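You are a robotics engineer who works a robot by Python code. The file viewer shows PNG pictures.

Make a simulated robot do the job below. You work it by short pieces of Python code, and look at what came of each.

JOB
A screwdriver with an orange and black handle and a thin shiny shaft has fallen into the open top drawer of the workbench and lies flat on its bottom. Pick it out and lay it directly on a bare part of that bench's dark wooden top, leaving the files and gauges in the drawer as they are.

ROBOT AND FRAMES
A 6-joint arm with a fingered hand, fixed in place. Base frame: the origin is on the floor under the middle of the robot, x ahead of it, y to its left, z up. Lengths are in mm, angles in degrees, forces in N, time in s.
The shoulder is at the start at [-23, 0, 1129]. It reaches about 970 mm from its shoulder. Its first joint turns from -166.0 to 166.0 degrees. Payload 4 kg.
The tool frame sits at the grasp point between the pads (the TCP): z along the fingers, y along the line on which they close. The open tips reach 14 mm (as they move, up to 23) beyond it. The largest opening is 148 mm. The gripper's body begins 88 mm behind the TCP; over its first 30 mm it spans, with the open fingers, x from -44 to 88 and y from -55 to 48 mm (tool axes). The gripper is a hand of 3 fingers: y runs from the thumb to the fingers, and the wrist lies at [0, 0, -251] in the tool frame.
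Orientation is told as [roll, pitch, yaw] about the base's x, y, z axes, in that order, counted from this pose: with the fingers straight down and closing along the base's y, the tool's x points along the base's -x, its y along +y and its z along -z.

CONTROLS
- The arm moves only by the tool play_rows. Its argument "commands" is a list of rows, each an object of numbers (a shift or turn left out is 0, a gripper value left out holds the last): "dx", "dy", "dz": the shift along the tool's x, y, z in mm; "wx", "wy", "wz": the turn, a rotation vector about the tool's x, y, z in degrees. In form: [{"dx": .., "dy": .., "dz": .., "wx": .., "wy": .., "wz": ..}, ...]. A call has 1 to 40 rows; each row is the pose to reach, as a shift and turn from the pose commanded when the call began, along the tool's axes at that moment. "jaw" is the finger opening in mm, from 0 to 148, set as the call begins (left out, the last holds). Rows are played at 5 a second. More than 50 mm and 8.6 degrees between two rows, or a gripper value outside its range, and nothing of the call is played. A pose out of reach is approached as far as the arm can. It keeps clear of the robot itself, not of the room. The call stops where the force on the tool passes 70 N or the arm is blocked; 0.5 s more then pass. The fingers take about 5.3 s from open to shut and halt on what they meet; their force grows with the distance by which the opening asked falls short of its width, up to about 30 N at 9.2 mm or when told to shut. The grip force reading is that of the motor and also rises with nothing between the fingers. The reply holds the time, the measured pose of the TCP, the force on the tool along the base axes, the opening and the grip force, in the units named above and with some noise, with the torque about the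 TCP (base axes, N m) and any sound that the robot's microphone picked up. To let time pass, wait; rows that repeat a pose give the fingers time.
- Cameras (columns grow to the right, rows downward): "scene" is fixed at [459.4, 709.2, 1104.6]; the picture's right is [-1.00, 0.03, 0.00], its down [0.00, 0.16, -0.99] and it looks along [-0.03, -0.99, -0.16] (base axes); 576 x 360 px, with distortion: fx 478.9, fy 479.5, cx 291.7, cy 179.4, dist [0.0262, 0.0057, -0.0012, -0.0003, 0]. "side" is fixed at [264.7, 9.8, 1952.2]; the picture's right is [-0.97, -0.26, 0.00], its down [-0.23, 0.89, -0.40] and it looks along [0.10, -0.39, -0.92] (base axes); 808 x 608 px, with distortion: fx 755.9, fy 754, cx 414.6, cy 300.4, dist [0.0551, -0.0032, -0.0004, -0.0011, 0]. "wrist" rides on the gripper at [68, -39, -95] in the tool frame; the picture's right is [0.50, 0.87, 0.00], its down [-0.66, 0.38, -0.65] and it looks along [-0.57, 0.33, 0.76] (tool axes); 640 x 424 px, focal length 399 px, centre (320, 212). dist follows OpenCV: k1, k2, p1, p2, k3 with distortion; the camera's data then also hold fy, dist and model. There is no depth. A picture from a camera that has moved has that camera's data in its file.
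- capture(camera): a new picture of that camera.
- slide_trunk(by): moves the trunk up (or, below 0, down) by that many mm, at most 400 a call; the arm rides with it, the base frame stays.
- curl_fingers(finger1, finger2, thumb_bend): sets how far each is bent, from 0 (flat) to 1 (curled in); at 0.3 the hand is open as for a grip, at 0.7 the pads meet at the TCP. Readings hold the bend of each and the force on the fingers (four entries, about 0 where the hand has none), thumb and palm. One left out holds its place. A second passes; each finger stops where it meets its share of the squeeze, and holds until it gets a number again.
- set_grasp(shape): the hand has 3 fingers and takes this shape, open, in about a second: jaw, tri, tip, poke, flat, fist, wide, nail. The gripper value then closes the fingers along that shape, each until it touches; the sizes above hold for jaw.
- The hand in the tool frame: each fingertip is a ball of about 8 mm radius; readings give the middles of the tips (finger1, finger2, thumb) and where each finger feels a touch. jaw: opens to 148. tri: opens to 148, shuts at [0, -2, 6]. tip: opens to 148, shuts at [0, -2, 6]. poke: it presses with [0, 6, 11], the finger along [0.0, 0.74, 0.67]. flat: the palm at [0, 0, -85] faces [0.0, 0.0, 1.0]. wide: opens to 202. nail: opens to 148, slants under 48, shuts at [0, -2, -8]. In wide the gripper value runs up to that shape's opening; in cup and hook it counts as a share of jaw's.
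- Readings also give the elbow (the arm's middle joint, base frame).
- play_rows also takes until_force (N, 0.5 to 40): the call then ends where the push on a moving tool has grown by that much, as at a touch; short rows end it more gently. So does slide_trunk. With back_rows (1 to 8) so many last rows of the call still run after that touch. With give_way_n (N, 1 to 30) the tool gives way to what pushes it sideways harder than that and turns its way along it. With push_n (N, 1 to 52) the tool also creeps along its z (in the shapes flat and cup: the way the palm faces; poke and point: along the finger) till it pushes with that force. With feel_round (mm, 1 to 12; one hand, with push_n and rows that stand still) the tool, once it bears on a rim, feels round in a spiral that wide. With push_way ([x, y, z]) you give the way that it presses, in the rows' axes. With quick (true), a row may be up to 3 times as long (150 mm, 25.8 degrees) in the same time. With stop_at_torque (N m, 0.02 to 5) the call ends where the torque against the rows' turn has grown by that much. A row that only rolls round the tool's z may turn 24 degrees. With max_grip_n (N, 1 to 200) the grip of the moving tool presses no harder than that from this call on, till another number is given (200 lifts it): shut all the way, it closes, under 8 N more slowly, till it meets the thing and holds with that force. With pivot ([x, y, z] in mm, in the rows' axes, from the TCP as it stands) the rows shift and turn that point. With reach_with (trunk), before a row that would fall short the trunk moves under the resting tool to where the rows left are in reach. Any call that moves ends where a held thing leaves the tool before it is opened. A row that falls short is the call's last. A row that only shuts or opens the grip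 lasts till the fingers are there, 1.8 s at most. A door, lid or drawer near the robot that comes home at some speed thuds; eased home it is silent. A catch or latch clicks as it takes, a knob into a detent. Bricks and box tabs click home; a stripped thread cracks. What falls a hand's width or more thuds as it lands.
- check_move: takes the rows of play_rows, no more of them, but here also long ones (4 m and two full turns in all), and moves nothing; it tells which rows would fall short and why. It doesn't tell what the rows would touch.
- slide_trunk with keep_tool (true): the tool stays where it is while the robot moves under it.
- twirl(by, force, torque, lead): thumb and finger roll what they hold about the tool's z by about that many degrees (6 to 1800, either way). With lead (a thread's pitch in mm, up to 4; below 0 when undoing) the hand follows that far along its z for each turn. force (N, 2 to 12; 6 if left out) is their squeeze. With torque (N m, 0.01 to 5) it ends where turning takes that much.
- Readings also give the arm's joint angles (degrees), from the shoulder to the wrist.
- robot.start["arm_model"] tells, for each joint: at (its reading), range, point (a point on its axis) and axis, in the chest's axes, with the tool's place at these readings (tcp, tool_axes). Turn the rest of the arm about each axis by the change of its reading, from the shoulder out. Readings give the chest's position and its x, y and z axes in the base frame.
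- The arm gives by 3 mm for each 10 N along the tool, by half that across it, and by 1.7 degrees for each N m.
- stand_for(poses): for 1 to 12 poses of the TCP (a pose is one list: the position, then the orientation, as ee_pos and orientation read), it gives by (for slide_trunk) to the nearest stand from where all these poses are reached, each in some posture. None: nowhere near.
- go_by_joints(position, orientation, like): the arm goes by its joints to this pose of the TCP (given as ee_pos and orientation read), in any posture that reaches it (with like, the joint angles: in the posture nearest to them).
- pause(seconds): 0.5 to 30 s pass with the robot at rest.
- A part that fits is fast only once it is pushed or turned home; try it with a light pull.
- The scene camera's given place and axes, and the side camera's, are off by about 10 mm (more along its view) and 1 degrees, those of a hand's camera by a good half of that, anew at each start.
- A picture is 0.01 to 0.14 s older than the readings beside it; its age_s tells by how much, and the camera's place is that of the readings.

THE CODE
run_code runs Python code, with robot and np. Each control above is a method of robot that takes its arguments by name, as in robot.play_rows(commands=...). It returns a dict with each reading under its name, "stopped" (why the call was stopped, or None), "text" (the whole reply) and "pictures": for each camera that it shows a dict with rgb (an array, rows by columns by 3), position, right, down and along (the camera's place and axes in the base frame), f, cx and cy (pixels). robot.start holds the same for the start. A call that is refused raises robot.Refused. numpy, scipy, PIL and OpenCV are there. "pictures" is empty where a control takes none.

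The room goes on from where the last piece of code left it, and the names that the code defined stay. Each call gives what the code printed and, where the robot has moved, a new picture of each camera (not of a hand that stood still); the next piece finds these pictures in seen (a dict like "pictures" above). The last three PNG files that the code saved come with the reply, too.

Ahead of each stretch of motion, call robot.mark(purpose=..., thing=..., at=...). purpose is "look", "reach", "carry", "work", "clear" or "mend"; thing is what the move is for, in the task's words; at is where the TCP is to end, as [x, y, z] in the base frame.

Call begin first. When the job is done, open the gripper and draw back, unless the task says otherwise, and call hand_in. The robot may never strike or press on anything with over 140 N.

Request:
begin()

```text
The code runs in /workdir/runs/start0.
time_s: 0.0
ee_pos: [451.3, 81.7, 1125.2]
orientation: [0.0, 0.0, 0.1]
wrist_force: [0.4, -0.1, -0.8]
wrist_torque: [0.0, 0.02, -0.02]
grip_width: 147.9
grasp_force: 0.1
shape: jaw
bend: [0.3, 0.3, 0.3]
finger forces: [0.0, 0.0, 0.0, 0.0, 0.0, 0.0]
fingertips: [[70.8, 40.3, 5.9], [-71.3, 41.3, 5.1], [0.0, -82.9, 5.9]]
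joint angles: [-10.7, 10.2, 0.0, 95.2, -1.5, 67.3, -78.8]
elbow: [124.4, 18.1, 1474.2]
trunk travel left (down, up): [-278.0, 39.0]
chest position: [-53.0, -0.3, 1133.2]
chest axes: [[0.9917, 0.0, -0.1289], [0.0, 1.0, 0.0], [0.1289, 0.0, 0.9917]]
at 0 s; pictures: scene, wrist, side
```

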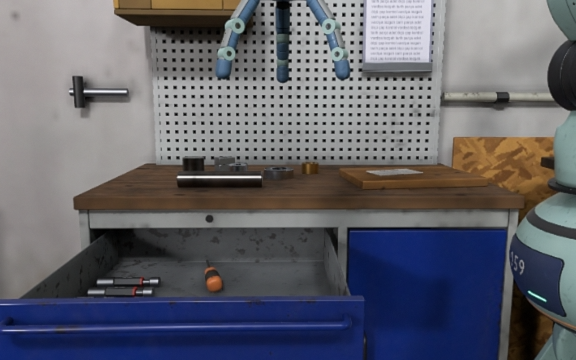

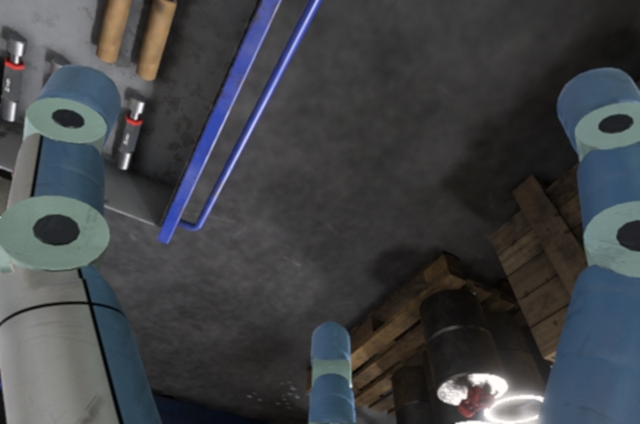

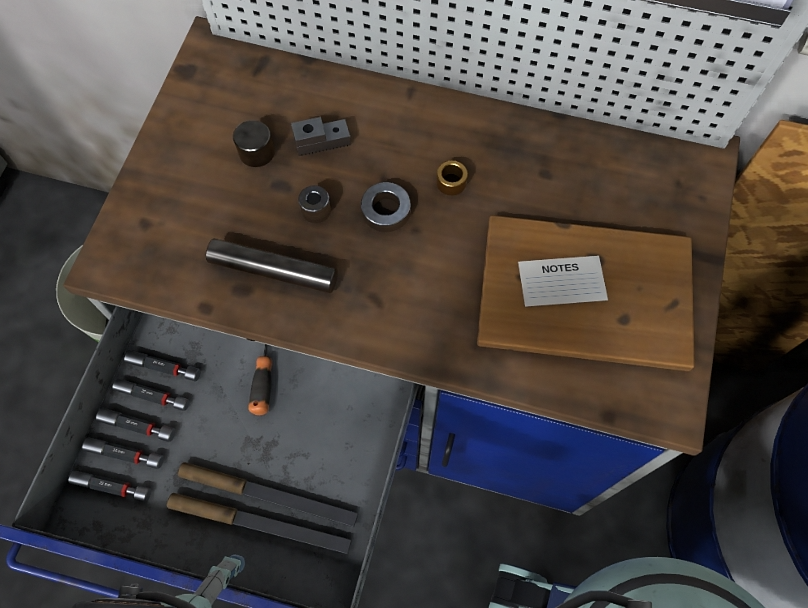

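```python
import cv2, os
from PIL import Image
print(robot.start.keys())
P=robot.start['pictures']
for k,v in P.items():
    print(k,{a:b for a,b in v.items() if a!='rgb'})
print(robot.start['arm_model'])
def crop(img,x0,y0,x1,y1,s,name,grid=10):
    c=Image.fromarray(img[y0:y1,x0:x1]).resize(((x1-x0)*s,(y1-y0)*s),Image.BICUBIC)
    c.save(name)
crop(P['side']['rgb'],200,310,330,440,7,'a.png')
crop(P['scene']['rgb'],150,220,290,320,7,'b.png')
crop(P['scene']['rgb'],0,130,576,360,2,'c.png')
```

```text
dict_keys(['stopped', 'text', 'time_s', 'ee_pos', 'orientation', 'wrist_force', 'wrist_torque', 'grip_width', 'grasp_force', 'shape', 'bend', 'finger forces', 'fingertips', 'joint angles', 'elbow', 'trunk travel left (down, up)', 'chest position', 'chest axes', 'pictures', 'arm_model'])
scene {'position': array([ 459.4,  709.2, 1104.6]), 'right': array([-0.9996,  0.0299,  0.    ]), 'down': array([ 0.0048,  0.1618, -0.9868]), 'along': array([-0.0295, -0.9864, -0.1618]), 'f': 478.9, 'cx': 291.7, 'cy': 179.4, 'fy': 479.5, 'dist': array([ 0.0262,  0.0057, -0.0012, -0.0003,  0.    ]), 'model': 'radial', 'age_s': 0.036}
wrist {'position': array([ 384.4,   44.2, 1220. ]), 'right': array([-5.008e-01,  8.656e-01,  3.000e-04]), 'down': array([0.6547, 0.3787, 0.6542]), 'along': array([ 0.5662,  0.3278, -0.7563]), 'f': 399.1, 'cx': 320.0, 'cy': 212.0, 'age_s': 0.026}
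side {'position': array([ 264.7,    9.8, 1952.2]), 'right': array([-0.9669, -0.2552,  0.    ]), 'down': array([-0.2339,  0.8859, -0.4005]), 'along': array([ 0.1022, -0.3873, -0.9163]), 'f': 755.9, 'cx': 414.6, 'cy': 300.4, 'fy': 754.0, 'dist': array([ 0.0551, -0.0032, -0.0004, -0.0011,  0.    ]), 'model': 'radial', 'age_s': 0.016}
{'at': [-10.67, 10.16, 0.0, 95.21, -1.49, 67.33, -78.84], 'range': [[-164.0, 164.0], [-84.0, 118.0], [0.0, 0.0], [2.0, 147.0], [-164.0, 164.0], [-115.0, 115.0], [-172.0, 172.0]], 'point': [[30.0, 0.0, -167.5], [30.0, 0.0, 0.0], [49.5, 3.7, 110.6], [131.7, 19.2, 361.8], [246.4, 40.8, 369.2], [469.1, 82.7, 306.9], [478.1, 82.7, 237.4]], 'axis': [[0.0, 0.0, -1.0], [-0.1852, 0.9827, 0.0], [0.0, 0.0, 0.0], [-0.1852, 0.9827, 0.0], [0.9475, 0.1785, -0.2651], [-0.1919, 0.9811, -0.0251], [0.1293, 0.0, -0.9916]], 'slides': [False, False, False, False, False, False, False], 'tcp': [501.5, 82.7, 58.3], 'tool_axes': [[-0.9916, 0.0001, -0.1293], [0.0001, 1.0, 0.0], [0.1293, 0.0, -0.9916]]}
at 0 s; pictures: a.png, b.png, c.png
```

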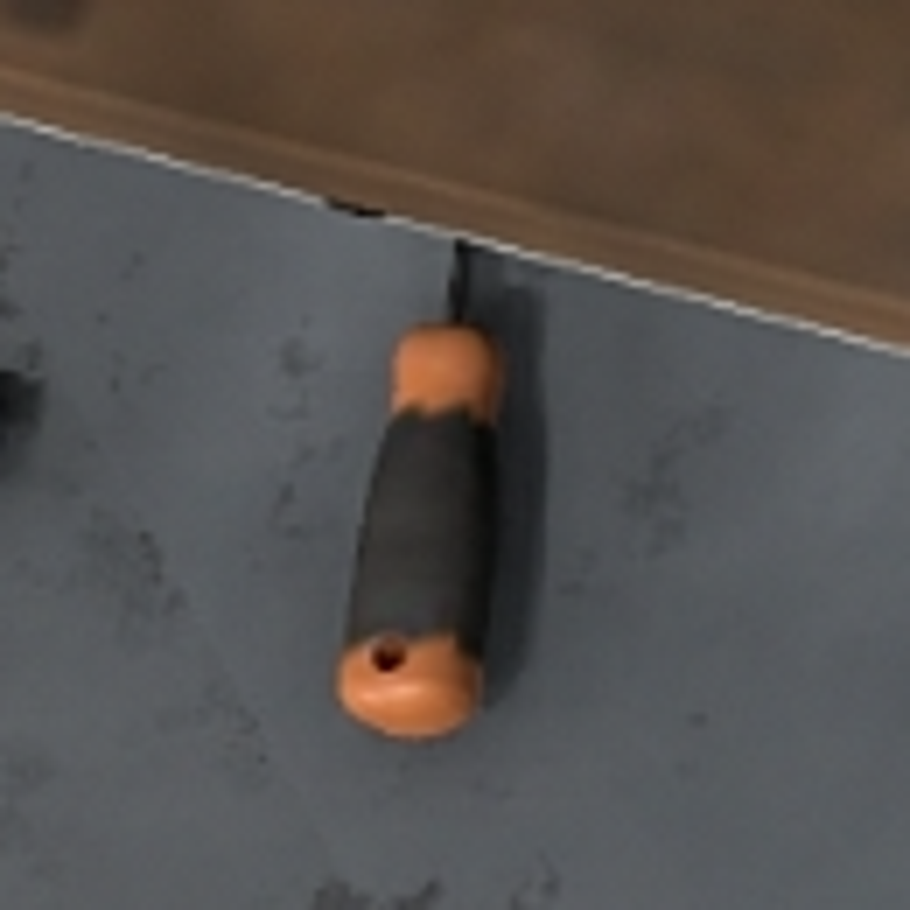

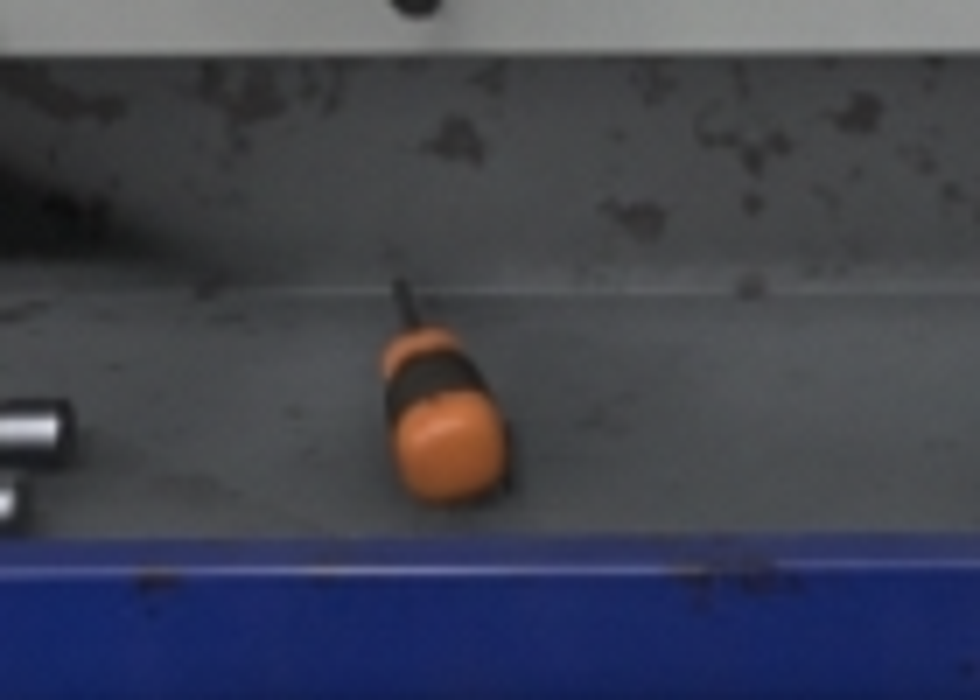

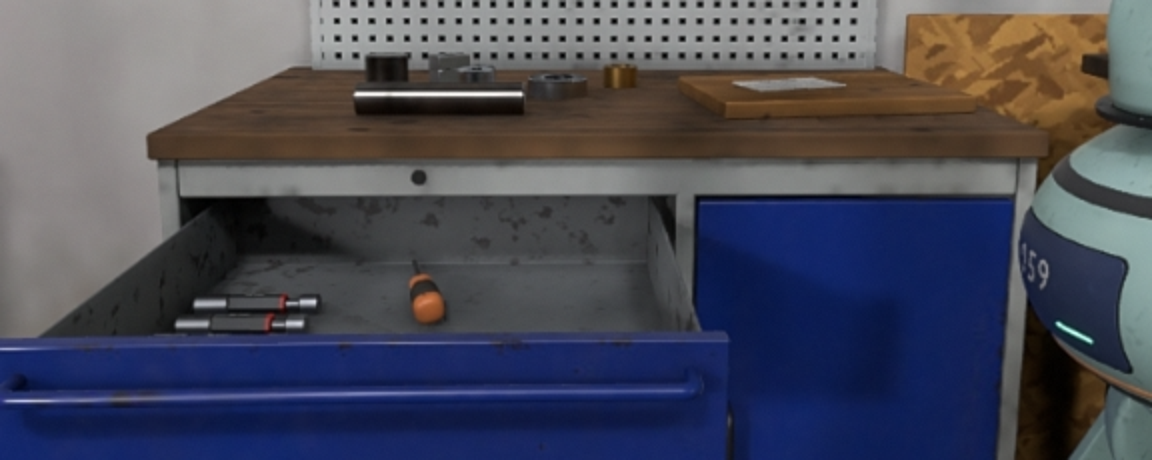

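```python
def ray(c,u,v):
    K=np.array([[c['f'],0,c['cx']],[0,c.get('fy',c['f']),c['cy']],[0,0,1]])
    d=np.array(c.get('dist',np.zeros(5)),float)
    p=cv2.undistortPoints(np.array([[[u,v]]],float),K,d)[0,0]
    r=np.array(c['right'])*p[0]+np.array(c['down'])*p[1]+np.array(c['along'])
    return np.array(c['position'],float),r/np.linalg.norm(r)
def tri(*obs):
    A=np.zeros((3,3));b=np.zeros(3);rs=[]
    for c,u,v in obs:
        o,r=ray(c,u,v);M=np.eye(3)-np.outer(r,r);A+=M;b+=M@o;rs.append((o,M))
    p=np.linalg.solve(A,b)
    return p.round(1),[round(float(np.linalg.norm(M@(p-o))),1) for o,M in rs]
def onz(c,u,v,z):
    o,r=ray(c,u,v);return (o+r*(z-o[2])/r[2]).round(1)
def proj(c,p):
    p=np.atleast_2d(np.array(p,float))-np.array(c['position'])
    q=np.stack([p@c['right'],p@c['down'],p@c['along']],1)
    K=np.array([[c['f'],0,c['cx']],[0,c.get('fy',c['f']),c['cy']],[0,0,1]])
    d=np.array(c.get('dist',np.zeros(5)),float)
    return cv2.projectPoints(q,np.zeros(3),np.zeros(3),K,d)[0][:,0]
S=P['scene'];D=P['side'];W=P['wrist']
print('handle butt',tri((S,214.3,284),(D,258.5,409)))
print('handle front',tri((S,210.3,272),(D,264,361)))
print('top FL corner',tri((S,74,197),(D,65,284)))
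print('top FR corner',tri((S,523.5,194.5),(D,701,451)))
print('top BL corner',tri((S,146,164),(D,195,17)))
print('top BR corner',tri((S,444,165),(D,739,139)))
print('brass',tri((S,310,163),(D,452,173)))
print('ring',tri((S,278.5,168),(D,386,203)))
print('black cyl',tri((S,193.5,157.5),(D,251.5,135.5)))
print('gauge1 red',tri((S,141,281),(D,178,370)))
print('gauge2 red',tri((S,135,292),(D,168,400)))
print('lock',tri((S,209.5,218.5),(D,251,340)))
crop(D['rgb'],0,280,440,608,3,'a.png')
crop(W['rgb'],0,0,340,260,4,'b.png')
crop(D['rgb'],180,80,560,420,3,'c.png')
```

```text
handle butt (array([ 596.9, -251.4,  727. ]), [4.2, 4.2])
handle front (array([ 617.1, -334.3,  723. ]), [4.5, 4.5])
top FL corner (array([ 900.5, -326.6,  898.6]), [1.0, 1.0])
top FR corner (array([ -68.8, -311.5,  900.4]), [9.4, 9.4])
top BL corner (array([ 896.5, -869.7,  901. ]), [5.6, 5.6])
top BR corner (array([ -78.1, -855. ,  894. ]), [14.1, 14.1])
brass (array([ 372. , -650.8,  929.9]), [5.8, 5.8])
ring (array([ 460.8, -573.2,  926.5]), [4.2, 4.2])
black cyl (array([ 696.3, -624.7,  949.9]), [3.7, 3.7])
gauge1 red (array([ 754.8, -282.6,  723.1]), [1.6, 1.6])
gauge2 red (array([ 752.2, -230. ,  720. ]), [1.4, 1.4])
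lock (array([ 613. , -326.6,  848.9]), [3.0, 3.0])
at 0 s; pictures: a.png, b.png, c.png
```

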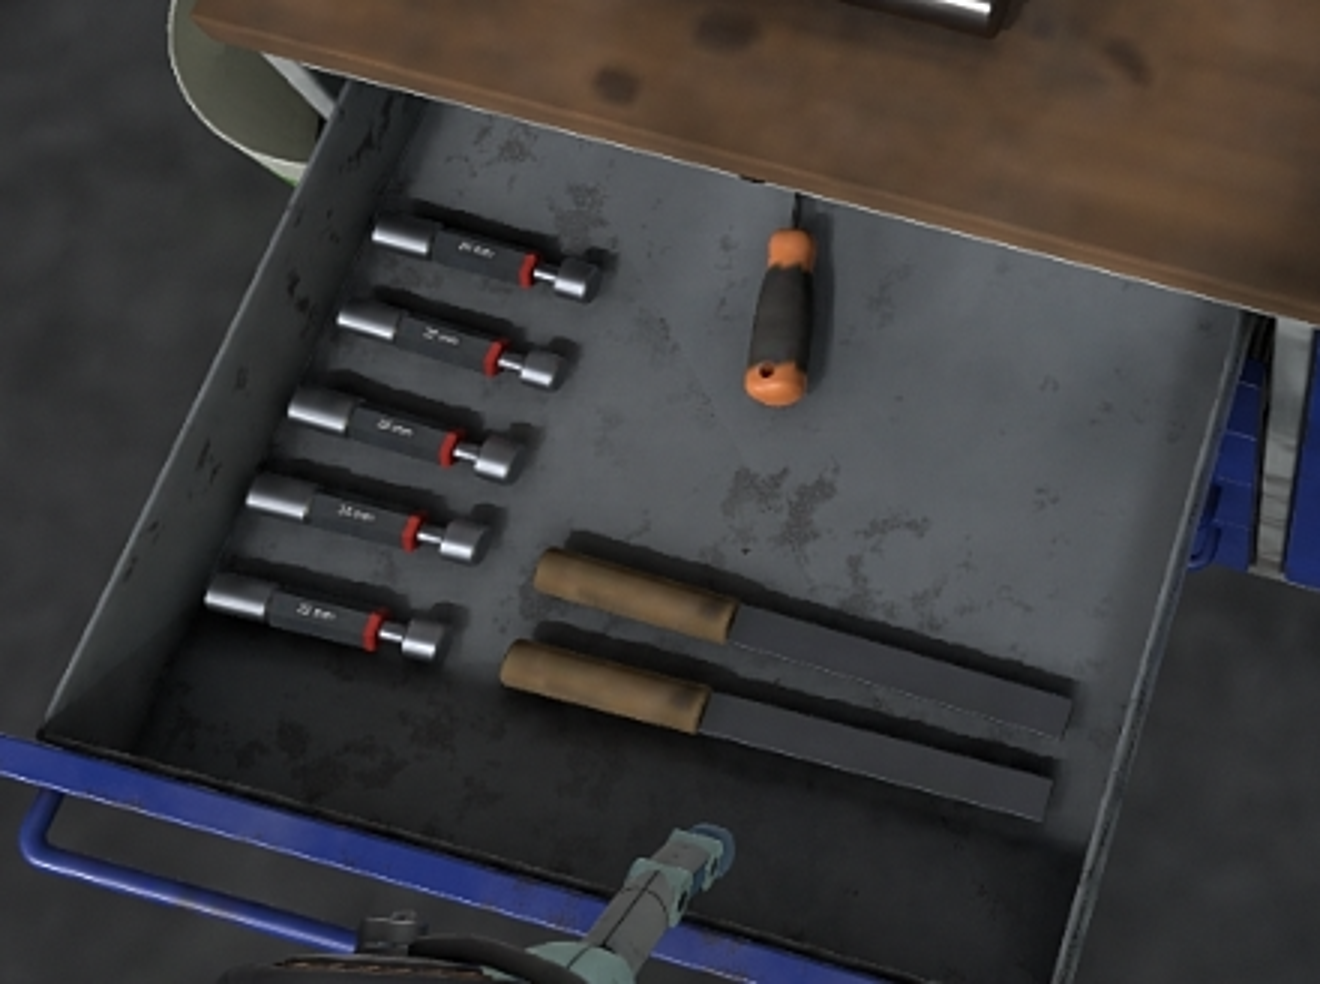

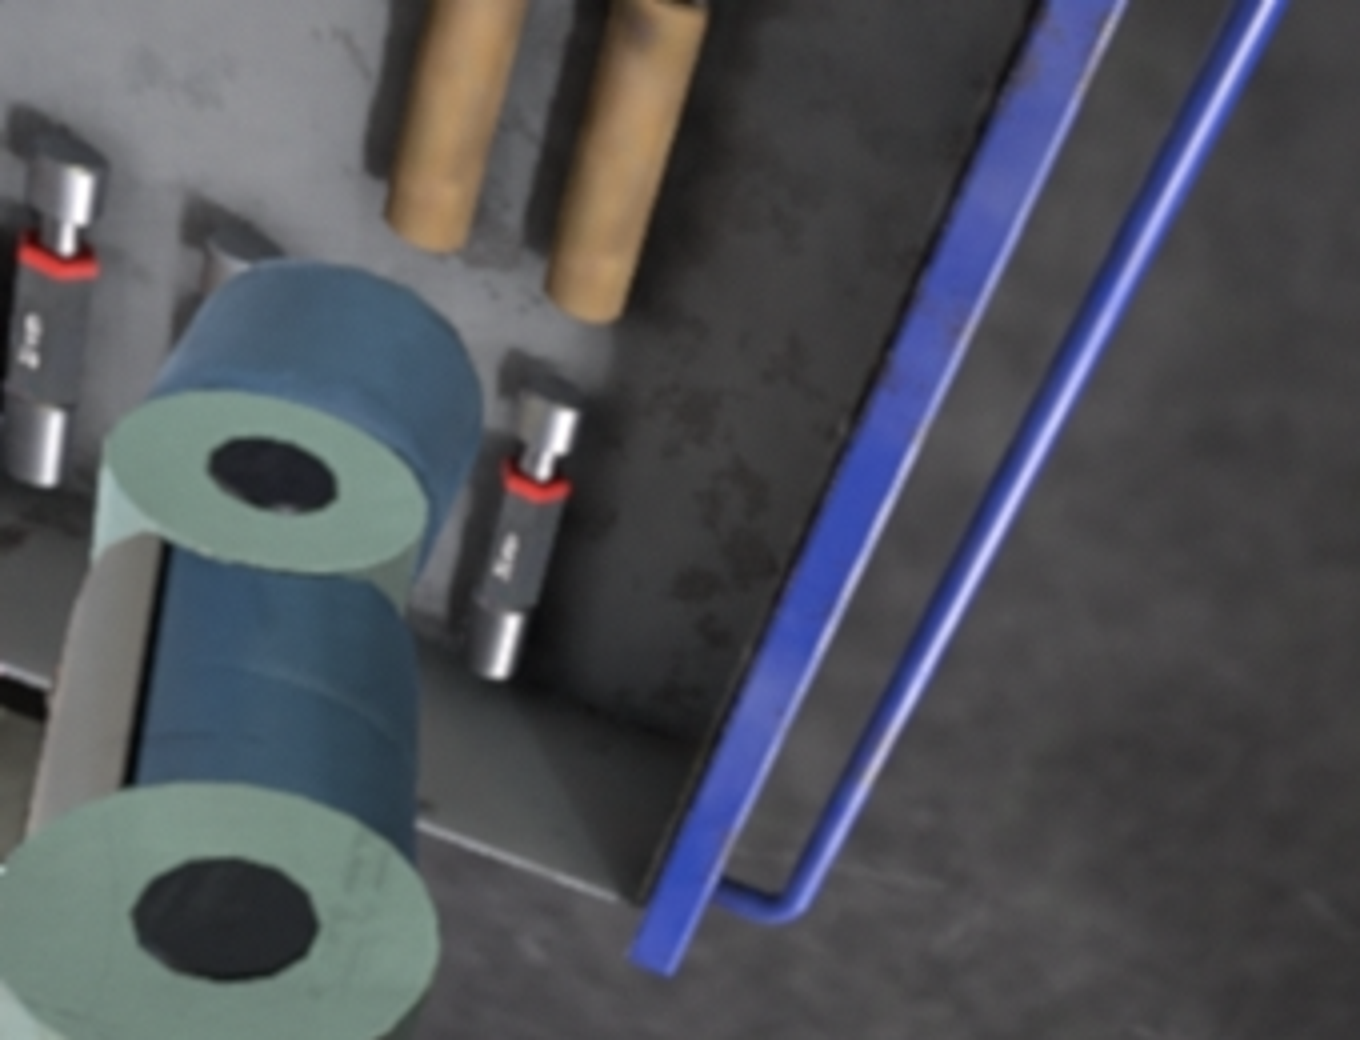

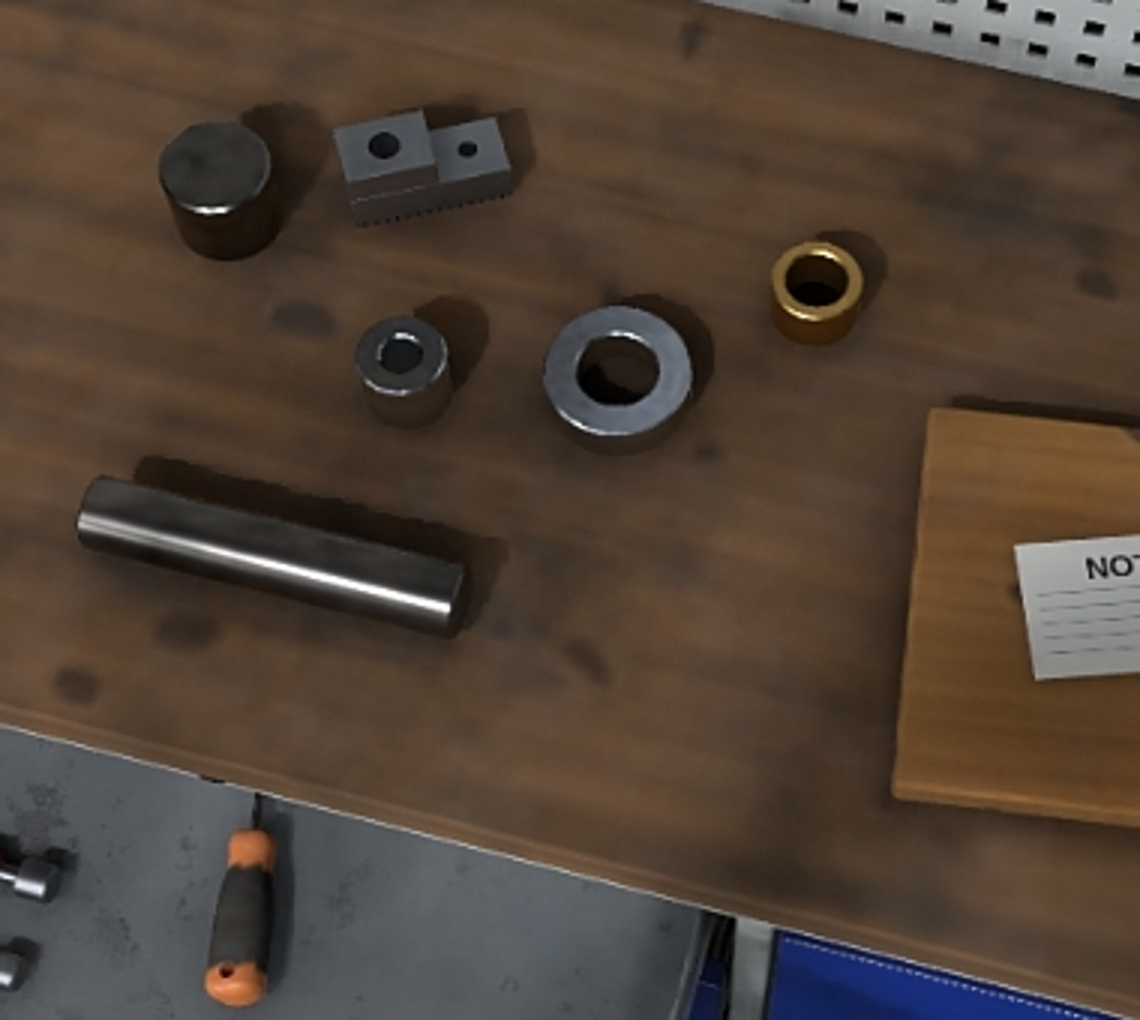

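```python
from scipy.spatial.transform import Rotation as Rot, Slerp
from scipy.interpolate import CubicSpline, PchipInterpolator
R0=np.diag([-1.,1,-1])
def R_of(o): return Rot.from_euler('xyz',o,degrees=True).as_matrix()@R0
def o_of(R): return Rot.from_matrix(R@R0.T).as_euler('xyz',degrees=True)
def Rg(yaw,lean):
    # lean>0: the wrist goes toward tool +x
    return R_of([0,0,yaw])@Rot.from_euler('y',-lean,degrees=True).as_matrix()
cmd={'p':np.array(robot.start['ee_pos'],float),'R':R_of(robot.start['orientation'])}
def row(p,R):
    d=cmd['R'].T@(np.array(p)-cmd['p']);w=Rot.from_matrix(cmd['R'].T@R).as_rotvec(degrees=True)
    return dict(zip(['dx','dy','dz','wx','wy','wz'],[float(x) for x in np.r_[d,w]]))
print(Rg(-76,10).round(2),o_of(Rg(-76,10)))
r=robot.check_move(commands=[row([570,-160,950],Rg(-76,10)),row([595,-250,790],Rg(-76,10)),row([603,-282,727],Rg(-76,10)),row([570,-150,780],Rg(-76,10)),row([540,-150,960],Rg(-76,10)),row([380,-420,920],Rg(-90,10))])
print(r['text'])
def wcam(p,R):
    return dict(position=np.array(p)+R@np.array([68,-39,-95]),right=R@np.array([.5,.866,0]),down=R@np.array([-.655,.379,-.654]),along=R@np.array([-.566,.328,.756]),f=399.1,cx=320,cy=212)
for p in ([570,-160,950],[575,-180,900],[595,-250,790]):
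    print(p,proj(wcam(p,Rg(-76,10)),[[595,-243,725],[618,-340,725],[640,-440,725],[610,-322,900],[610,-322,870]]).round())
for n,(u,v) in dict(barR1=(335,269),barR2=(331,292),boardFL=(478,346),boardBL=(490,217),edge1=(300,343),edge2=(450,383)).items(): print(n,onz(D,u,v,905))
for z in (715,725): print('tip',onz(S,207.1,260,z))
print(proj(S,[[380.5,122,1119.3],[522.6,123,1120.1],[451.3,-1.2,1119.3]]),proj(D,[[451.3,-1.2,1119.3]]))
crop(S['rgb'],200,0,370,100,7,'a.png')
```

```text
[[-0.24  0.97  0.04]
 [ 0.96  0.24 -0.17]
 [-0.17  0.   -0.98]] [-6.36110936e-15 -1.00000000e+01 -7.60000000e+01]
every row is in reach
fingertips at the last pose, as now bent (base frame): [[421.0, -350.0, 902.0], [420.0, -490.0, 927.0], [297.0, -420.0, 915.0]]
[570, -160, 950] [[296.  60.]
 [250. 139.]
 [215. 195.]
 [204. 283.]
 [216. 247.]]
[575, -180, 900] [[300.  73.]
 [247. 159.]
 [209. 219.]
 [191. 345.]
 [205. 297.]]
[595, -250, 790] [[345.  76.]
 [251. 208.]
 [196. 280.]
 [130. 677.]
 [169. 528.]]
barR1 [ 513.4 -452.7  905. ]
barR2 [ 507.7 -413.9  905. ]
boardFL [ 272.5 -385.6  905. ]
boardBL [ 302.7 -603.4  905. ]
edge1 [ 527.2 -323.4  905. ]
edge2 [ 298.9 -319.9  905. ]
tip [ 635.  -438.1  715. ]
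tip [ 630.5 -408.6  725. ]
[[342.47357258  88.24049255]
 [224.20612004  87.40127673]
 [282.6721033   90.38120037]] [[242.05772389 571.61102805]]
at 0 s; pictures: scene, wrist, side, a.png
```

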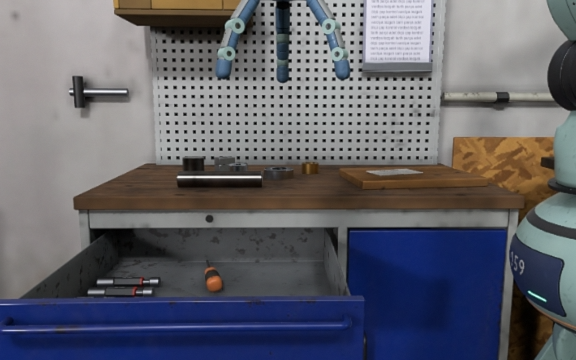

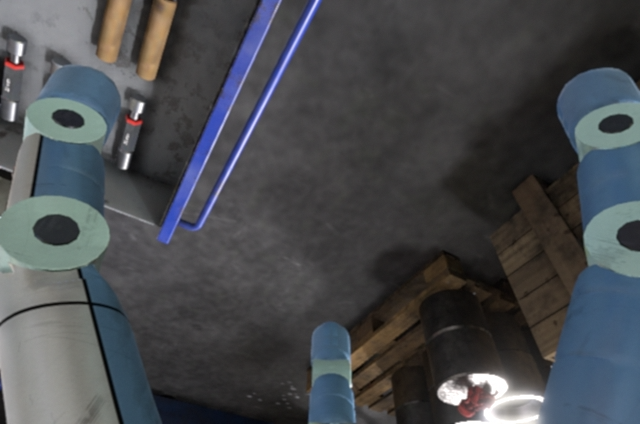

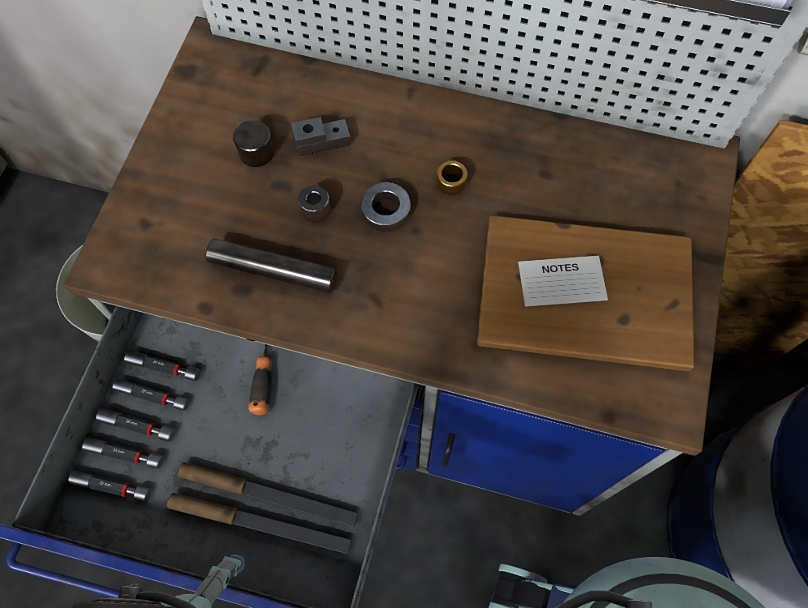

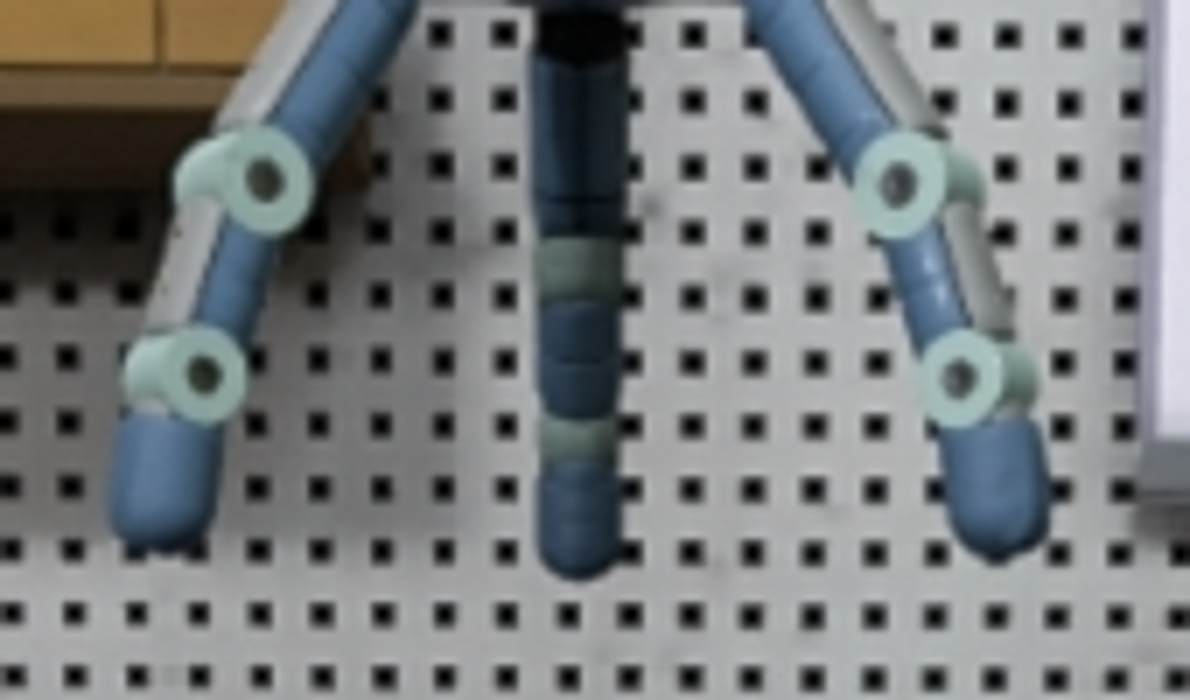

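```python
from scipy.optimize import least_squares
views={'S':('scene',S),'D':('side',D),'W0':('wrist',W)}
def adj(c,x):
    # correction in the camera's own axes
    A=np.stack([c['right'],c['down'],c['along']],1)
    B=A@Rot.from_rotvec(x[3:6],degrees=True).as_matrix()
    d=dict(c);d.update(position=np.array(c['position'])+A@x[:3],right=B[:,0],down=B[:,1],along=B[:,2]);return d
feat={
'butt':{'S':(214.3,284),'D':(258.5,409)},
'FL':{'S':(74,197),'D':(65,284)},
'FR':{'S':(523.5,194.5),'D':(701,451)},
'BL':{'S':(146,164),'D':(195,17)},
'brass':{'S':(310,163),'D':(452.3,174)},
'ring':{'S':(278.5,168.5),'D':(386,203.5)},
'cyl':{'S':(193.5,157.7),'D':(251.7,136)},
'g1':{'S':(141.5,281.3),'D':(176.3,370.3)},
'g2':{'S':(134.8,292),'D':(164.7,399.3)},
'g3':{'W0':(14.5,65),'D':(150,430)},
'g5':{'W0':(134.2,120.7),'D':(125.3,490)},
'f1':{'W0':(106.5,57.5),'D':(181.5,469.3)},
'f2':{'W0':(147,75.5),'D':(170.3,500.5)},
}
known=[('S',[380.5,122,1119.3],(342.1,72.9)),('S',[522.6,123,1120.1],(223.1,71.9)),('S',[451.3,-1.2,1119.3],(282.9,77.1)),('D',[451.3,-1.2,1119.3],(237.5,562))]
def BA(verbose=True):
    names=list(feat);idx={'scene':0,'side':6,'wrist':12}
    x0=np.r_[np.zeros(18),np.concatenate([tri(*[(views[k][1],*uv) for k,uv in feat[n].items()])[0] for n in names])]
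    def cams(x): return {k:adj(c,x[idx[t]:idx[t]+6]) for k,(t,c) in views.items()}
    def f(x):
        C=cams(x);r=[x[:18]/np.array([7,7,12,.7,.7,.7]*2+[3.5,3.5,5,.4,.4,.4])]
        pts={n:x[18+3*i:21+3*i] for i,n in enumerate(names)}
        for n in names:
            for k,uv in feat[n].items(): r.append((proj(C[k],pts[n])[0]-uv)/1.0)
        for k,p,uv in known: r.append((proj(C[k],p)[0]-uv)/(1.0 if k[0]!='W' else 4))
        r.append([(pts['FL'][2]-pts['FR'][2])/2,(pts['FL'][2]-pts['BL'][2])/2])
        return np.concatenate(r)
    s=least_squares(f,x0)
    cov=np.linalg.inv(s.jac.T@s.jac);sd=np.sqrt(np.diag(cov))
    C=cams(s.x);pts={n:s.x[18+3*i:21+3*i] for i,n in enumerate(names)}
    if verbose:
        print('cost',s.cost);print(s.x[:18].reshape(3,6).round(2))
        for i,n in enumerate(names): print(n,pts[n].round(1),sd[18+3*i:21+3*i].round(1),{k:(proj(C[k],pts[n])[0]-uv).round(1).tolist() for k,uv in feat[n].items()})
        for k,p,uv in known: print(k,(proj(C[k],p)[0]-uv).round(1))
    return C,pts,s.x[:18]
C,pts,X=BA()
z=pts['butt'][2]
print(onz(C['D'],258,415,z),onz(C['D'],264.5,356.5,z))
```

```text
cost 148.13058005146604
[[ -9.57  10.54   3.57  -0.66   0.9    0.33]
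 [  5.38 -16.12   9.5   -2.22   0.38   1.09]
 [-10.91   6.08   6.32   0.66  -0.63  -2.08]]
butt [ 585.5 -230.7  712.7] [3.1 4.4 5. ] {'S': [-0.0, -0.0], 'D': [0.0, 0.0]}
FL [ 886.1 -318.2  878.6] [5.  5.1 4. ] {'S': [0.3, 0.6], 'D': [-0.2, -0.1]}
FR [ -79.1 -290.7  878.7] [5.1 5.2 4. ] {'S': [-0.1, 0.1], 'D': [0.1, 0.0]}
BL [ 866.8 -848.2  877.6] [ 7.6 10.7  4.7] {'S': [0.4, -0.7], 'D': [-0.3, 0.0]}
brass [ 354.8 -631.2  904.3] [4.4 7.7 5.7] {'S': [0.3, 0.0], 'D': [-0.2, -0.1]}
ring [ 444.8 -557.1  900.6] [4.  6.7 5.2] {'S': [0.5, 0.1], 'D': [-0.3, -0.1]}
cyl [ 677.  -611.2  924.5] [5.1 7.4 5.2] {'S': [0.5, 0.1], 'D': [-0.3, -0.1]}
g1 [ 741.1 -262.8  709.5] [4.1 5.  5.3] {'S': [-0.2, -0.1], 'D': [0.2, 0.0]}
g2 [ 741.9 -211.2  708.2] [3.9 4.6 5.1] {'S': [-0.7, -0.2], 'D': [0.6, 0.1]}
g3 [ 687.  -151.6  836.9] [ 5.9  4.1 12.6] {'W0': [1.8, 6.4], 'D': [9.3, -4.7]}
g5 [729.2 -53.1 765.5] [ 8.4  3.4 17.4] {'W0': [-1.1, -1.6], 'D': [-1.6, 1.6]}
f1 [659.5 -98.7 773. ] [ 7.   3.9 17.3] {'W0': [-1.1, -3.4], 'D': [-4.5, 2.4]}
f2 [655.6 -53.  775.9] [ 7.7  3.3 19.1] {'W0': [-1.0, -2.0], 'D': [-2.3, 1.8]}
S [0.6 0. ]
S [0.3 0.4]
S [-1.8 -0.2]
D [-0.4 -1. ]
[ 583.1 -221.   712.7] [ 603.9 -319.9  712.7]
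at 0 s; pictures: none, as the robot has not moved
```

```python
for n in ['g3','g5','f1','f2']:
    print(n,onz(W,*feat[n]['W0'],710),onz(D,*feat[n]['D'],710),onz(C['D'],*feat[n]['D'],710))
tips=np.array(robot.start['fingertips']);tb=cmd['p']+tips@cmd['R'].T
print(proj(W,tb))
print(W['rgb'].shape)
Image.fromarray(W['rgb']).resize((1280,848),Image.BICUBIC).save('a.png')
```

```text
g3 [ 746.6 -198.3  710. ] [ 766.5 -176.7  710. ] [ 747.  -157.1  710. ]
g5 [750.  -46.9 710. ] [765.5 -76.5 710. ] [749.6 -58.2 710. ]
f1 [677.7 -98.2 710. ] [ 692.  -129.1  710. ] [ 675.1 -108.8  710. ]
f2 [675.4 -47.9 710. ] [690.3 -78.7 710. ] [675.  -58.9 710. ]
[[597.89647365  55.12433339]
 [318.02834883 334.12111741]
 [ 26.8048087   54.44521535]]
(424, 640, 3)
at 0 s; pictures: a.png
```

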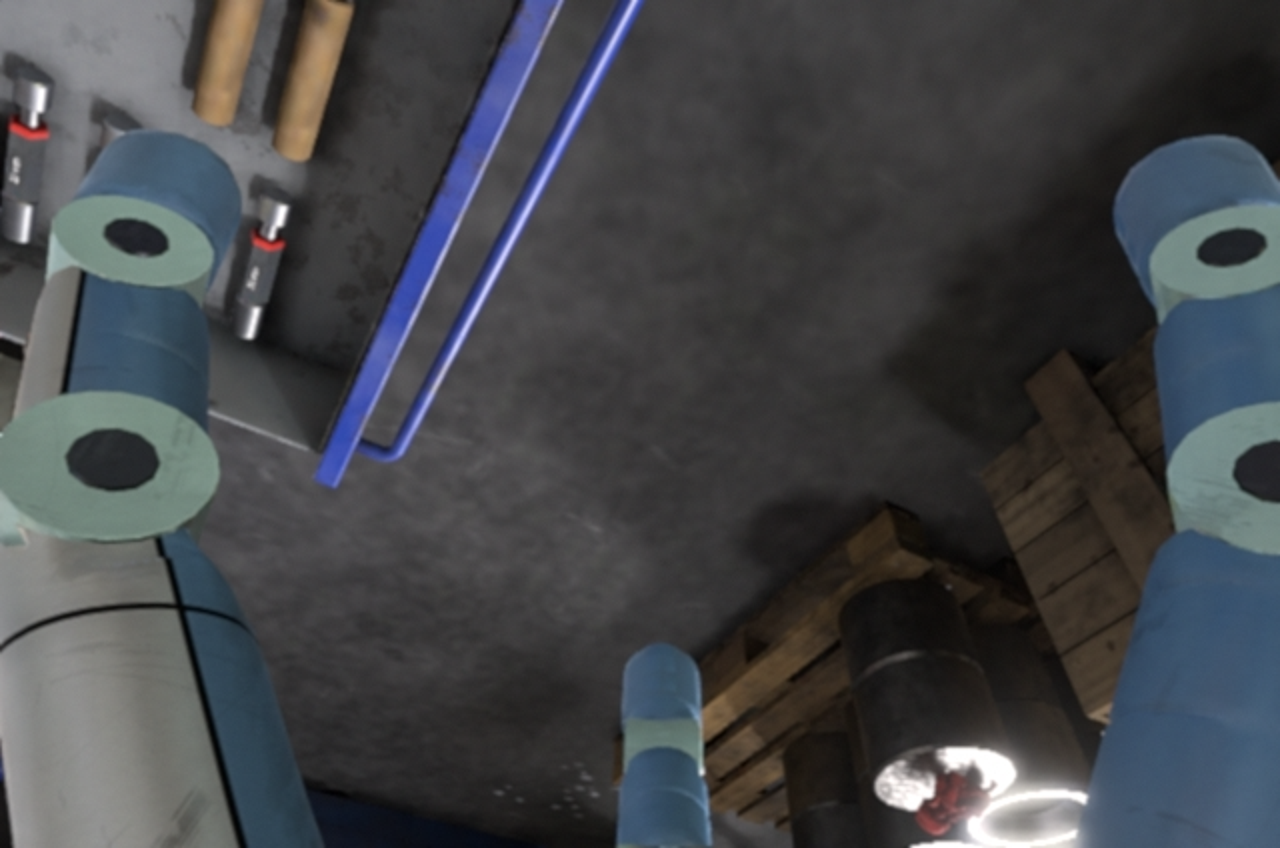

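```python
feat['g2']['W0']=feat.pop('g3')['W0']
known+= [('W0',tb[0],(600,96)),('W0',tb[1],(331,340)),('W0',tb[2],(77,94))]
C,pts,X=BA()
z=pts['butt'][2]
print(onz(C['D'],258,415,z),onz(C['D'],264.5,356.5,z))
```

```text
cost 10.180271822325917
[[ 2.330e+00  1.262e+01  3.320e+00 -4.800e-01 -2.000e-01  1.300e-01]
 [ 2.000e-01 -8.200e-01  1.830e+00 -7.700e-01  3.400e-01 -1.000e-02]
 [-5.410e+00 -6.620e+00 -9.270e+00  5.000e-02 -4.200e-01 -2.700e-01]]
butt [ 593.3 -241.8  708.3] [3.1 4.1 5. ] {'S': [0.1, 0.0], 'D': [-0.1, -0.0]}
FL [ 898.2 -320.1  877.9] [5.  4.7 4. ] {'S': [0.4, 0.5], 'D': [-0.3, -0.1]}
FR [ -76.3 -309.9  878.1] [4.9 5.2 4. ] {'S': [-0.1, 0.1], 'D': [0.1, 0.0]}
BL [ 895.4 -866.5  877.2] [ 7.7 10.2  4.6] {'S': [-0.5, -0.8], 'D': [0.3, 0.1]}
brass [ 368.3 -649.9  904.3] [4.2 7.6 5.7] {'S': [0.1, 0.0], 'D': [-0.1, -0.0]}
ring [ 458.  -571.9  900.6] [3.8 6.5 5.2] {'S': [0.3, 0.1], 'D': [-0.2, -0.1]}
cyl [ 694.9 -622.6  925. ] [5.1 7.2 5.2] {'S': [-0.0, -0.0], 'D': [0.0, 0.0]}
g1 [ 751.6 -271.6  704.8] [4.1 4.6 5.3] {'S': [0.0, 0.0], 'D': [-0.0, -0.0]}
g2 [ 751.  -219.4  702.9] [3.9 4.  5.1] {'S': [-0.3, 0.0], 'D': [0.4, 0.1], 'W0': [-0.1, 0.2]}
g5 [756.7 -64.8 698.2] [ 6.3  3.3 10.6] {'W0': [-0.1, -0.1], 'D': [-0.1, 0.1]}
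f1 [ 683.1 -117.9  696.8] [ 5.5  3.8 10.7] {'W0': [0.0, 0.1], 'D': [0.1, -0.1]}
f2 [684.2 -67.2 690.2] [ 6.   3.3 12.2] {'W0': [-0.1, -0.1], 'D': [-0.2, 0.1]}
S [ 0.3 -0.1]
S [0.1 0.3]
S [-0.5 -0. ]
D [ 0.  -0.2]
W0 [-1.1 -2.1]
W0 [0.9 2.6]
W0 [-0.6 -2. ]
[ 590.6 -232.   708.3] [ 614.1 -332.1  708.3]
at 0 s; pictures: none, as the robot has not moved
```

```python
def path(wps,n,ease=(True,True)):
    # wps: list of (p,R) after the present commanded pose; smooth curve, eased in time
    ps=np.array([cmd['p']]+[np.array(w[0],float) for w in wps]);Rs=Rot.from_matrix([cmd['R']]+[w[1] for w in wps])
    s=np.r_[0,np.cumsum(np.maximum(np.linalg.norm(np.diff(ps,axis=0),axis=1),1e-3))];s/=s[-1]
    f=PchipInterpolator(s,ps);sl=Slerp(s,Rs)
    t=np.arange(1,n+1)/n
    u={(True,True):3*t**2-2*t**3,(True,False):1-np.cos(t*np.pi/2),(False,True):np.sin(t*np.pi/2),(False,False):t}[ease]
    u=np.clip(u,0,1)
    return [(f(a),sl(a).as_matrix()) for a in u]
def play(poses,**kw):
    r=robot.play_rows(commands=[row(p,R) for p,R in poses],**kw)
    if r['stopped']: cmd.update(p=np.array(r['ee_pos'],float),R=R_of(r['orientation']))
    else: cmd.update(p=np.array(poses[-1][0],float),R=poses[-1][1])
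    print(r['text']);return r
G=Rg(-76.8,8)
robot.mark(purpose='reach',thing='screwdriver',at=[592,-275,712])
r=play(path([([576,-185,890],G)],16),jaw=85)
```

```text
time_s: 3.7
ee_pos: [576.7, -186.8, 889.7]
orientation: [0.0, -8.0, -76.8]
wrist_force: [0.6, 0.3, -0.9]
wrist_torque: [0.0, 0.01, -0.02]
grip_width: 84.5
grasp_force: 0.0
shape: jaw
bend: [0.47, 0.47, 0.47]
finger forces: [0.1, 0.0, 0.0, 0.0, 0.0, 0.1]
fingertips: [[43.0, 25.0, 6.5], [-43.0, 24.7, 5.8], [-0.4, -50.4, 5.9]]
joint angles: [14.7, 45.2, 0.0, 77.0, -7.0, 47.3, -23.1]
elbow: [287.7, -76.1, 1325.0]
joints allow a turn about the tool's z of: [190.0, -150.0]
trunk travel left (down, up): [-278.0, 39.0]
chest position: [-53.0, -0.2, 1133.2]
chest axes: [[0.9917, 0.0, -0.1289], [0.0, 1.0, -0.0001], [0.1289, 0.0001, 0.9917]]
at 4 s; pictures: scene, wrist, side
```

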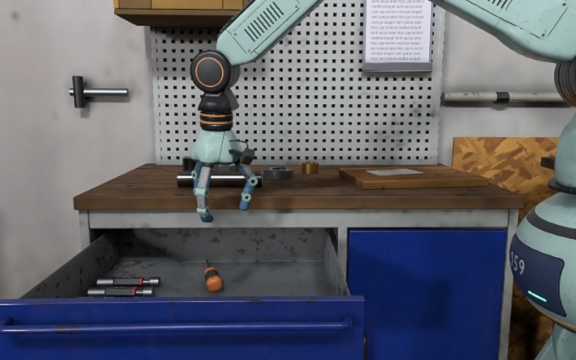

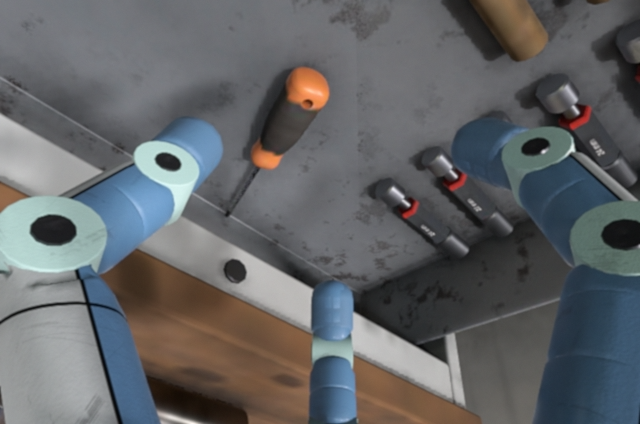

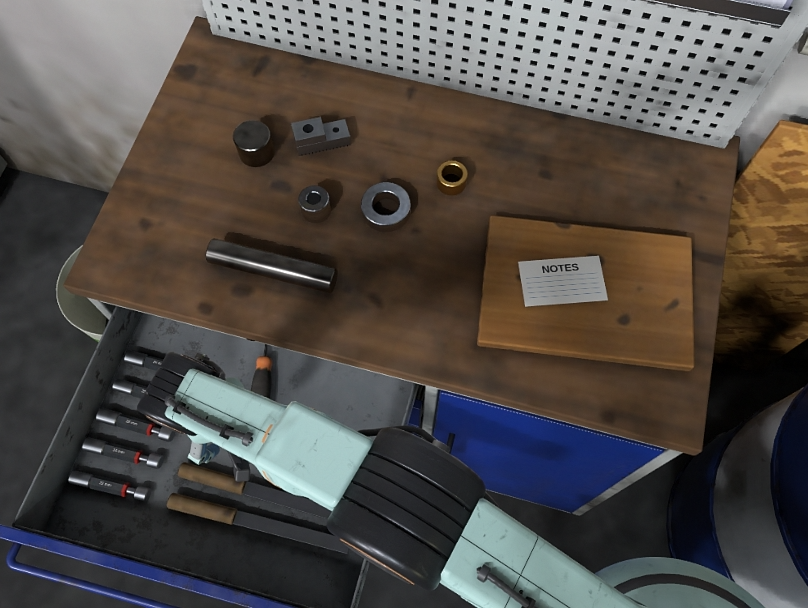

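```python
r1=r;P1=dict(seen);W1=seen['wrist'];S1=seen['scene']
crop(W1['rgb'],190,50,350,300,5,'a.png')
crop(W1['rgb'],350,0,640,300,4,'b.png')
crop(S1['rgb'],160,40,290,240,6,'c.png')
```

```text
at 4 s; pictures: a.png, b.png, c.png
```

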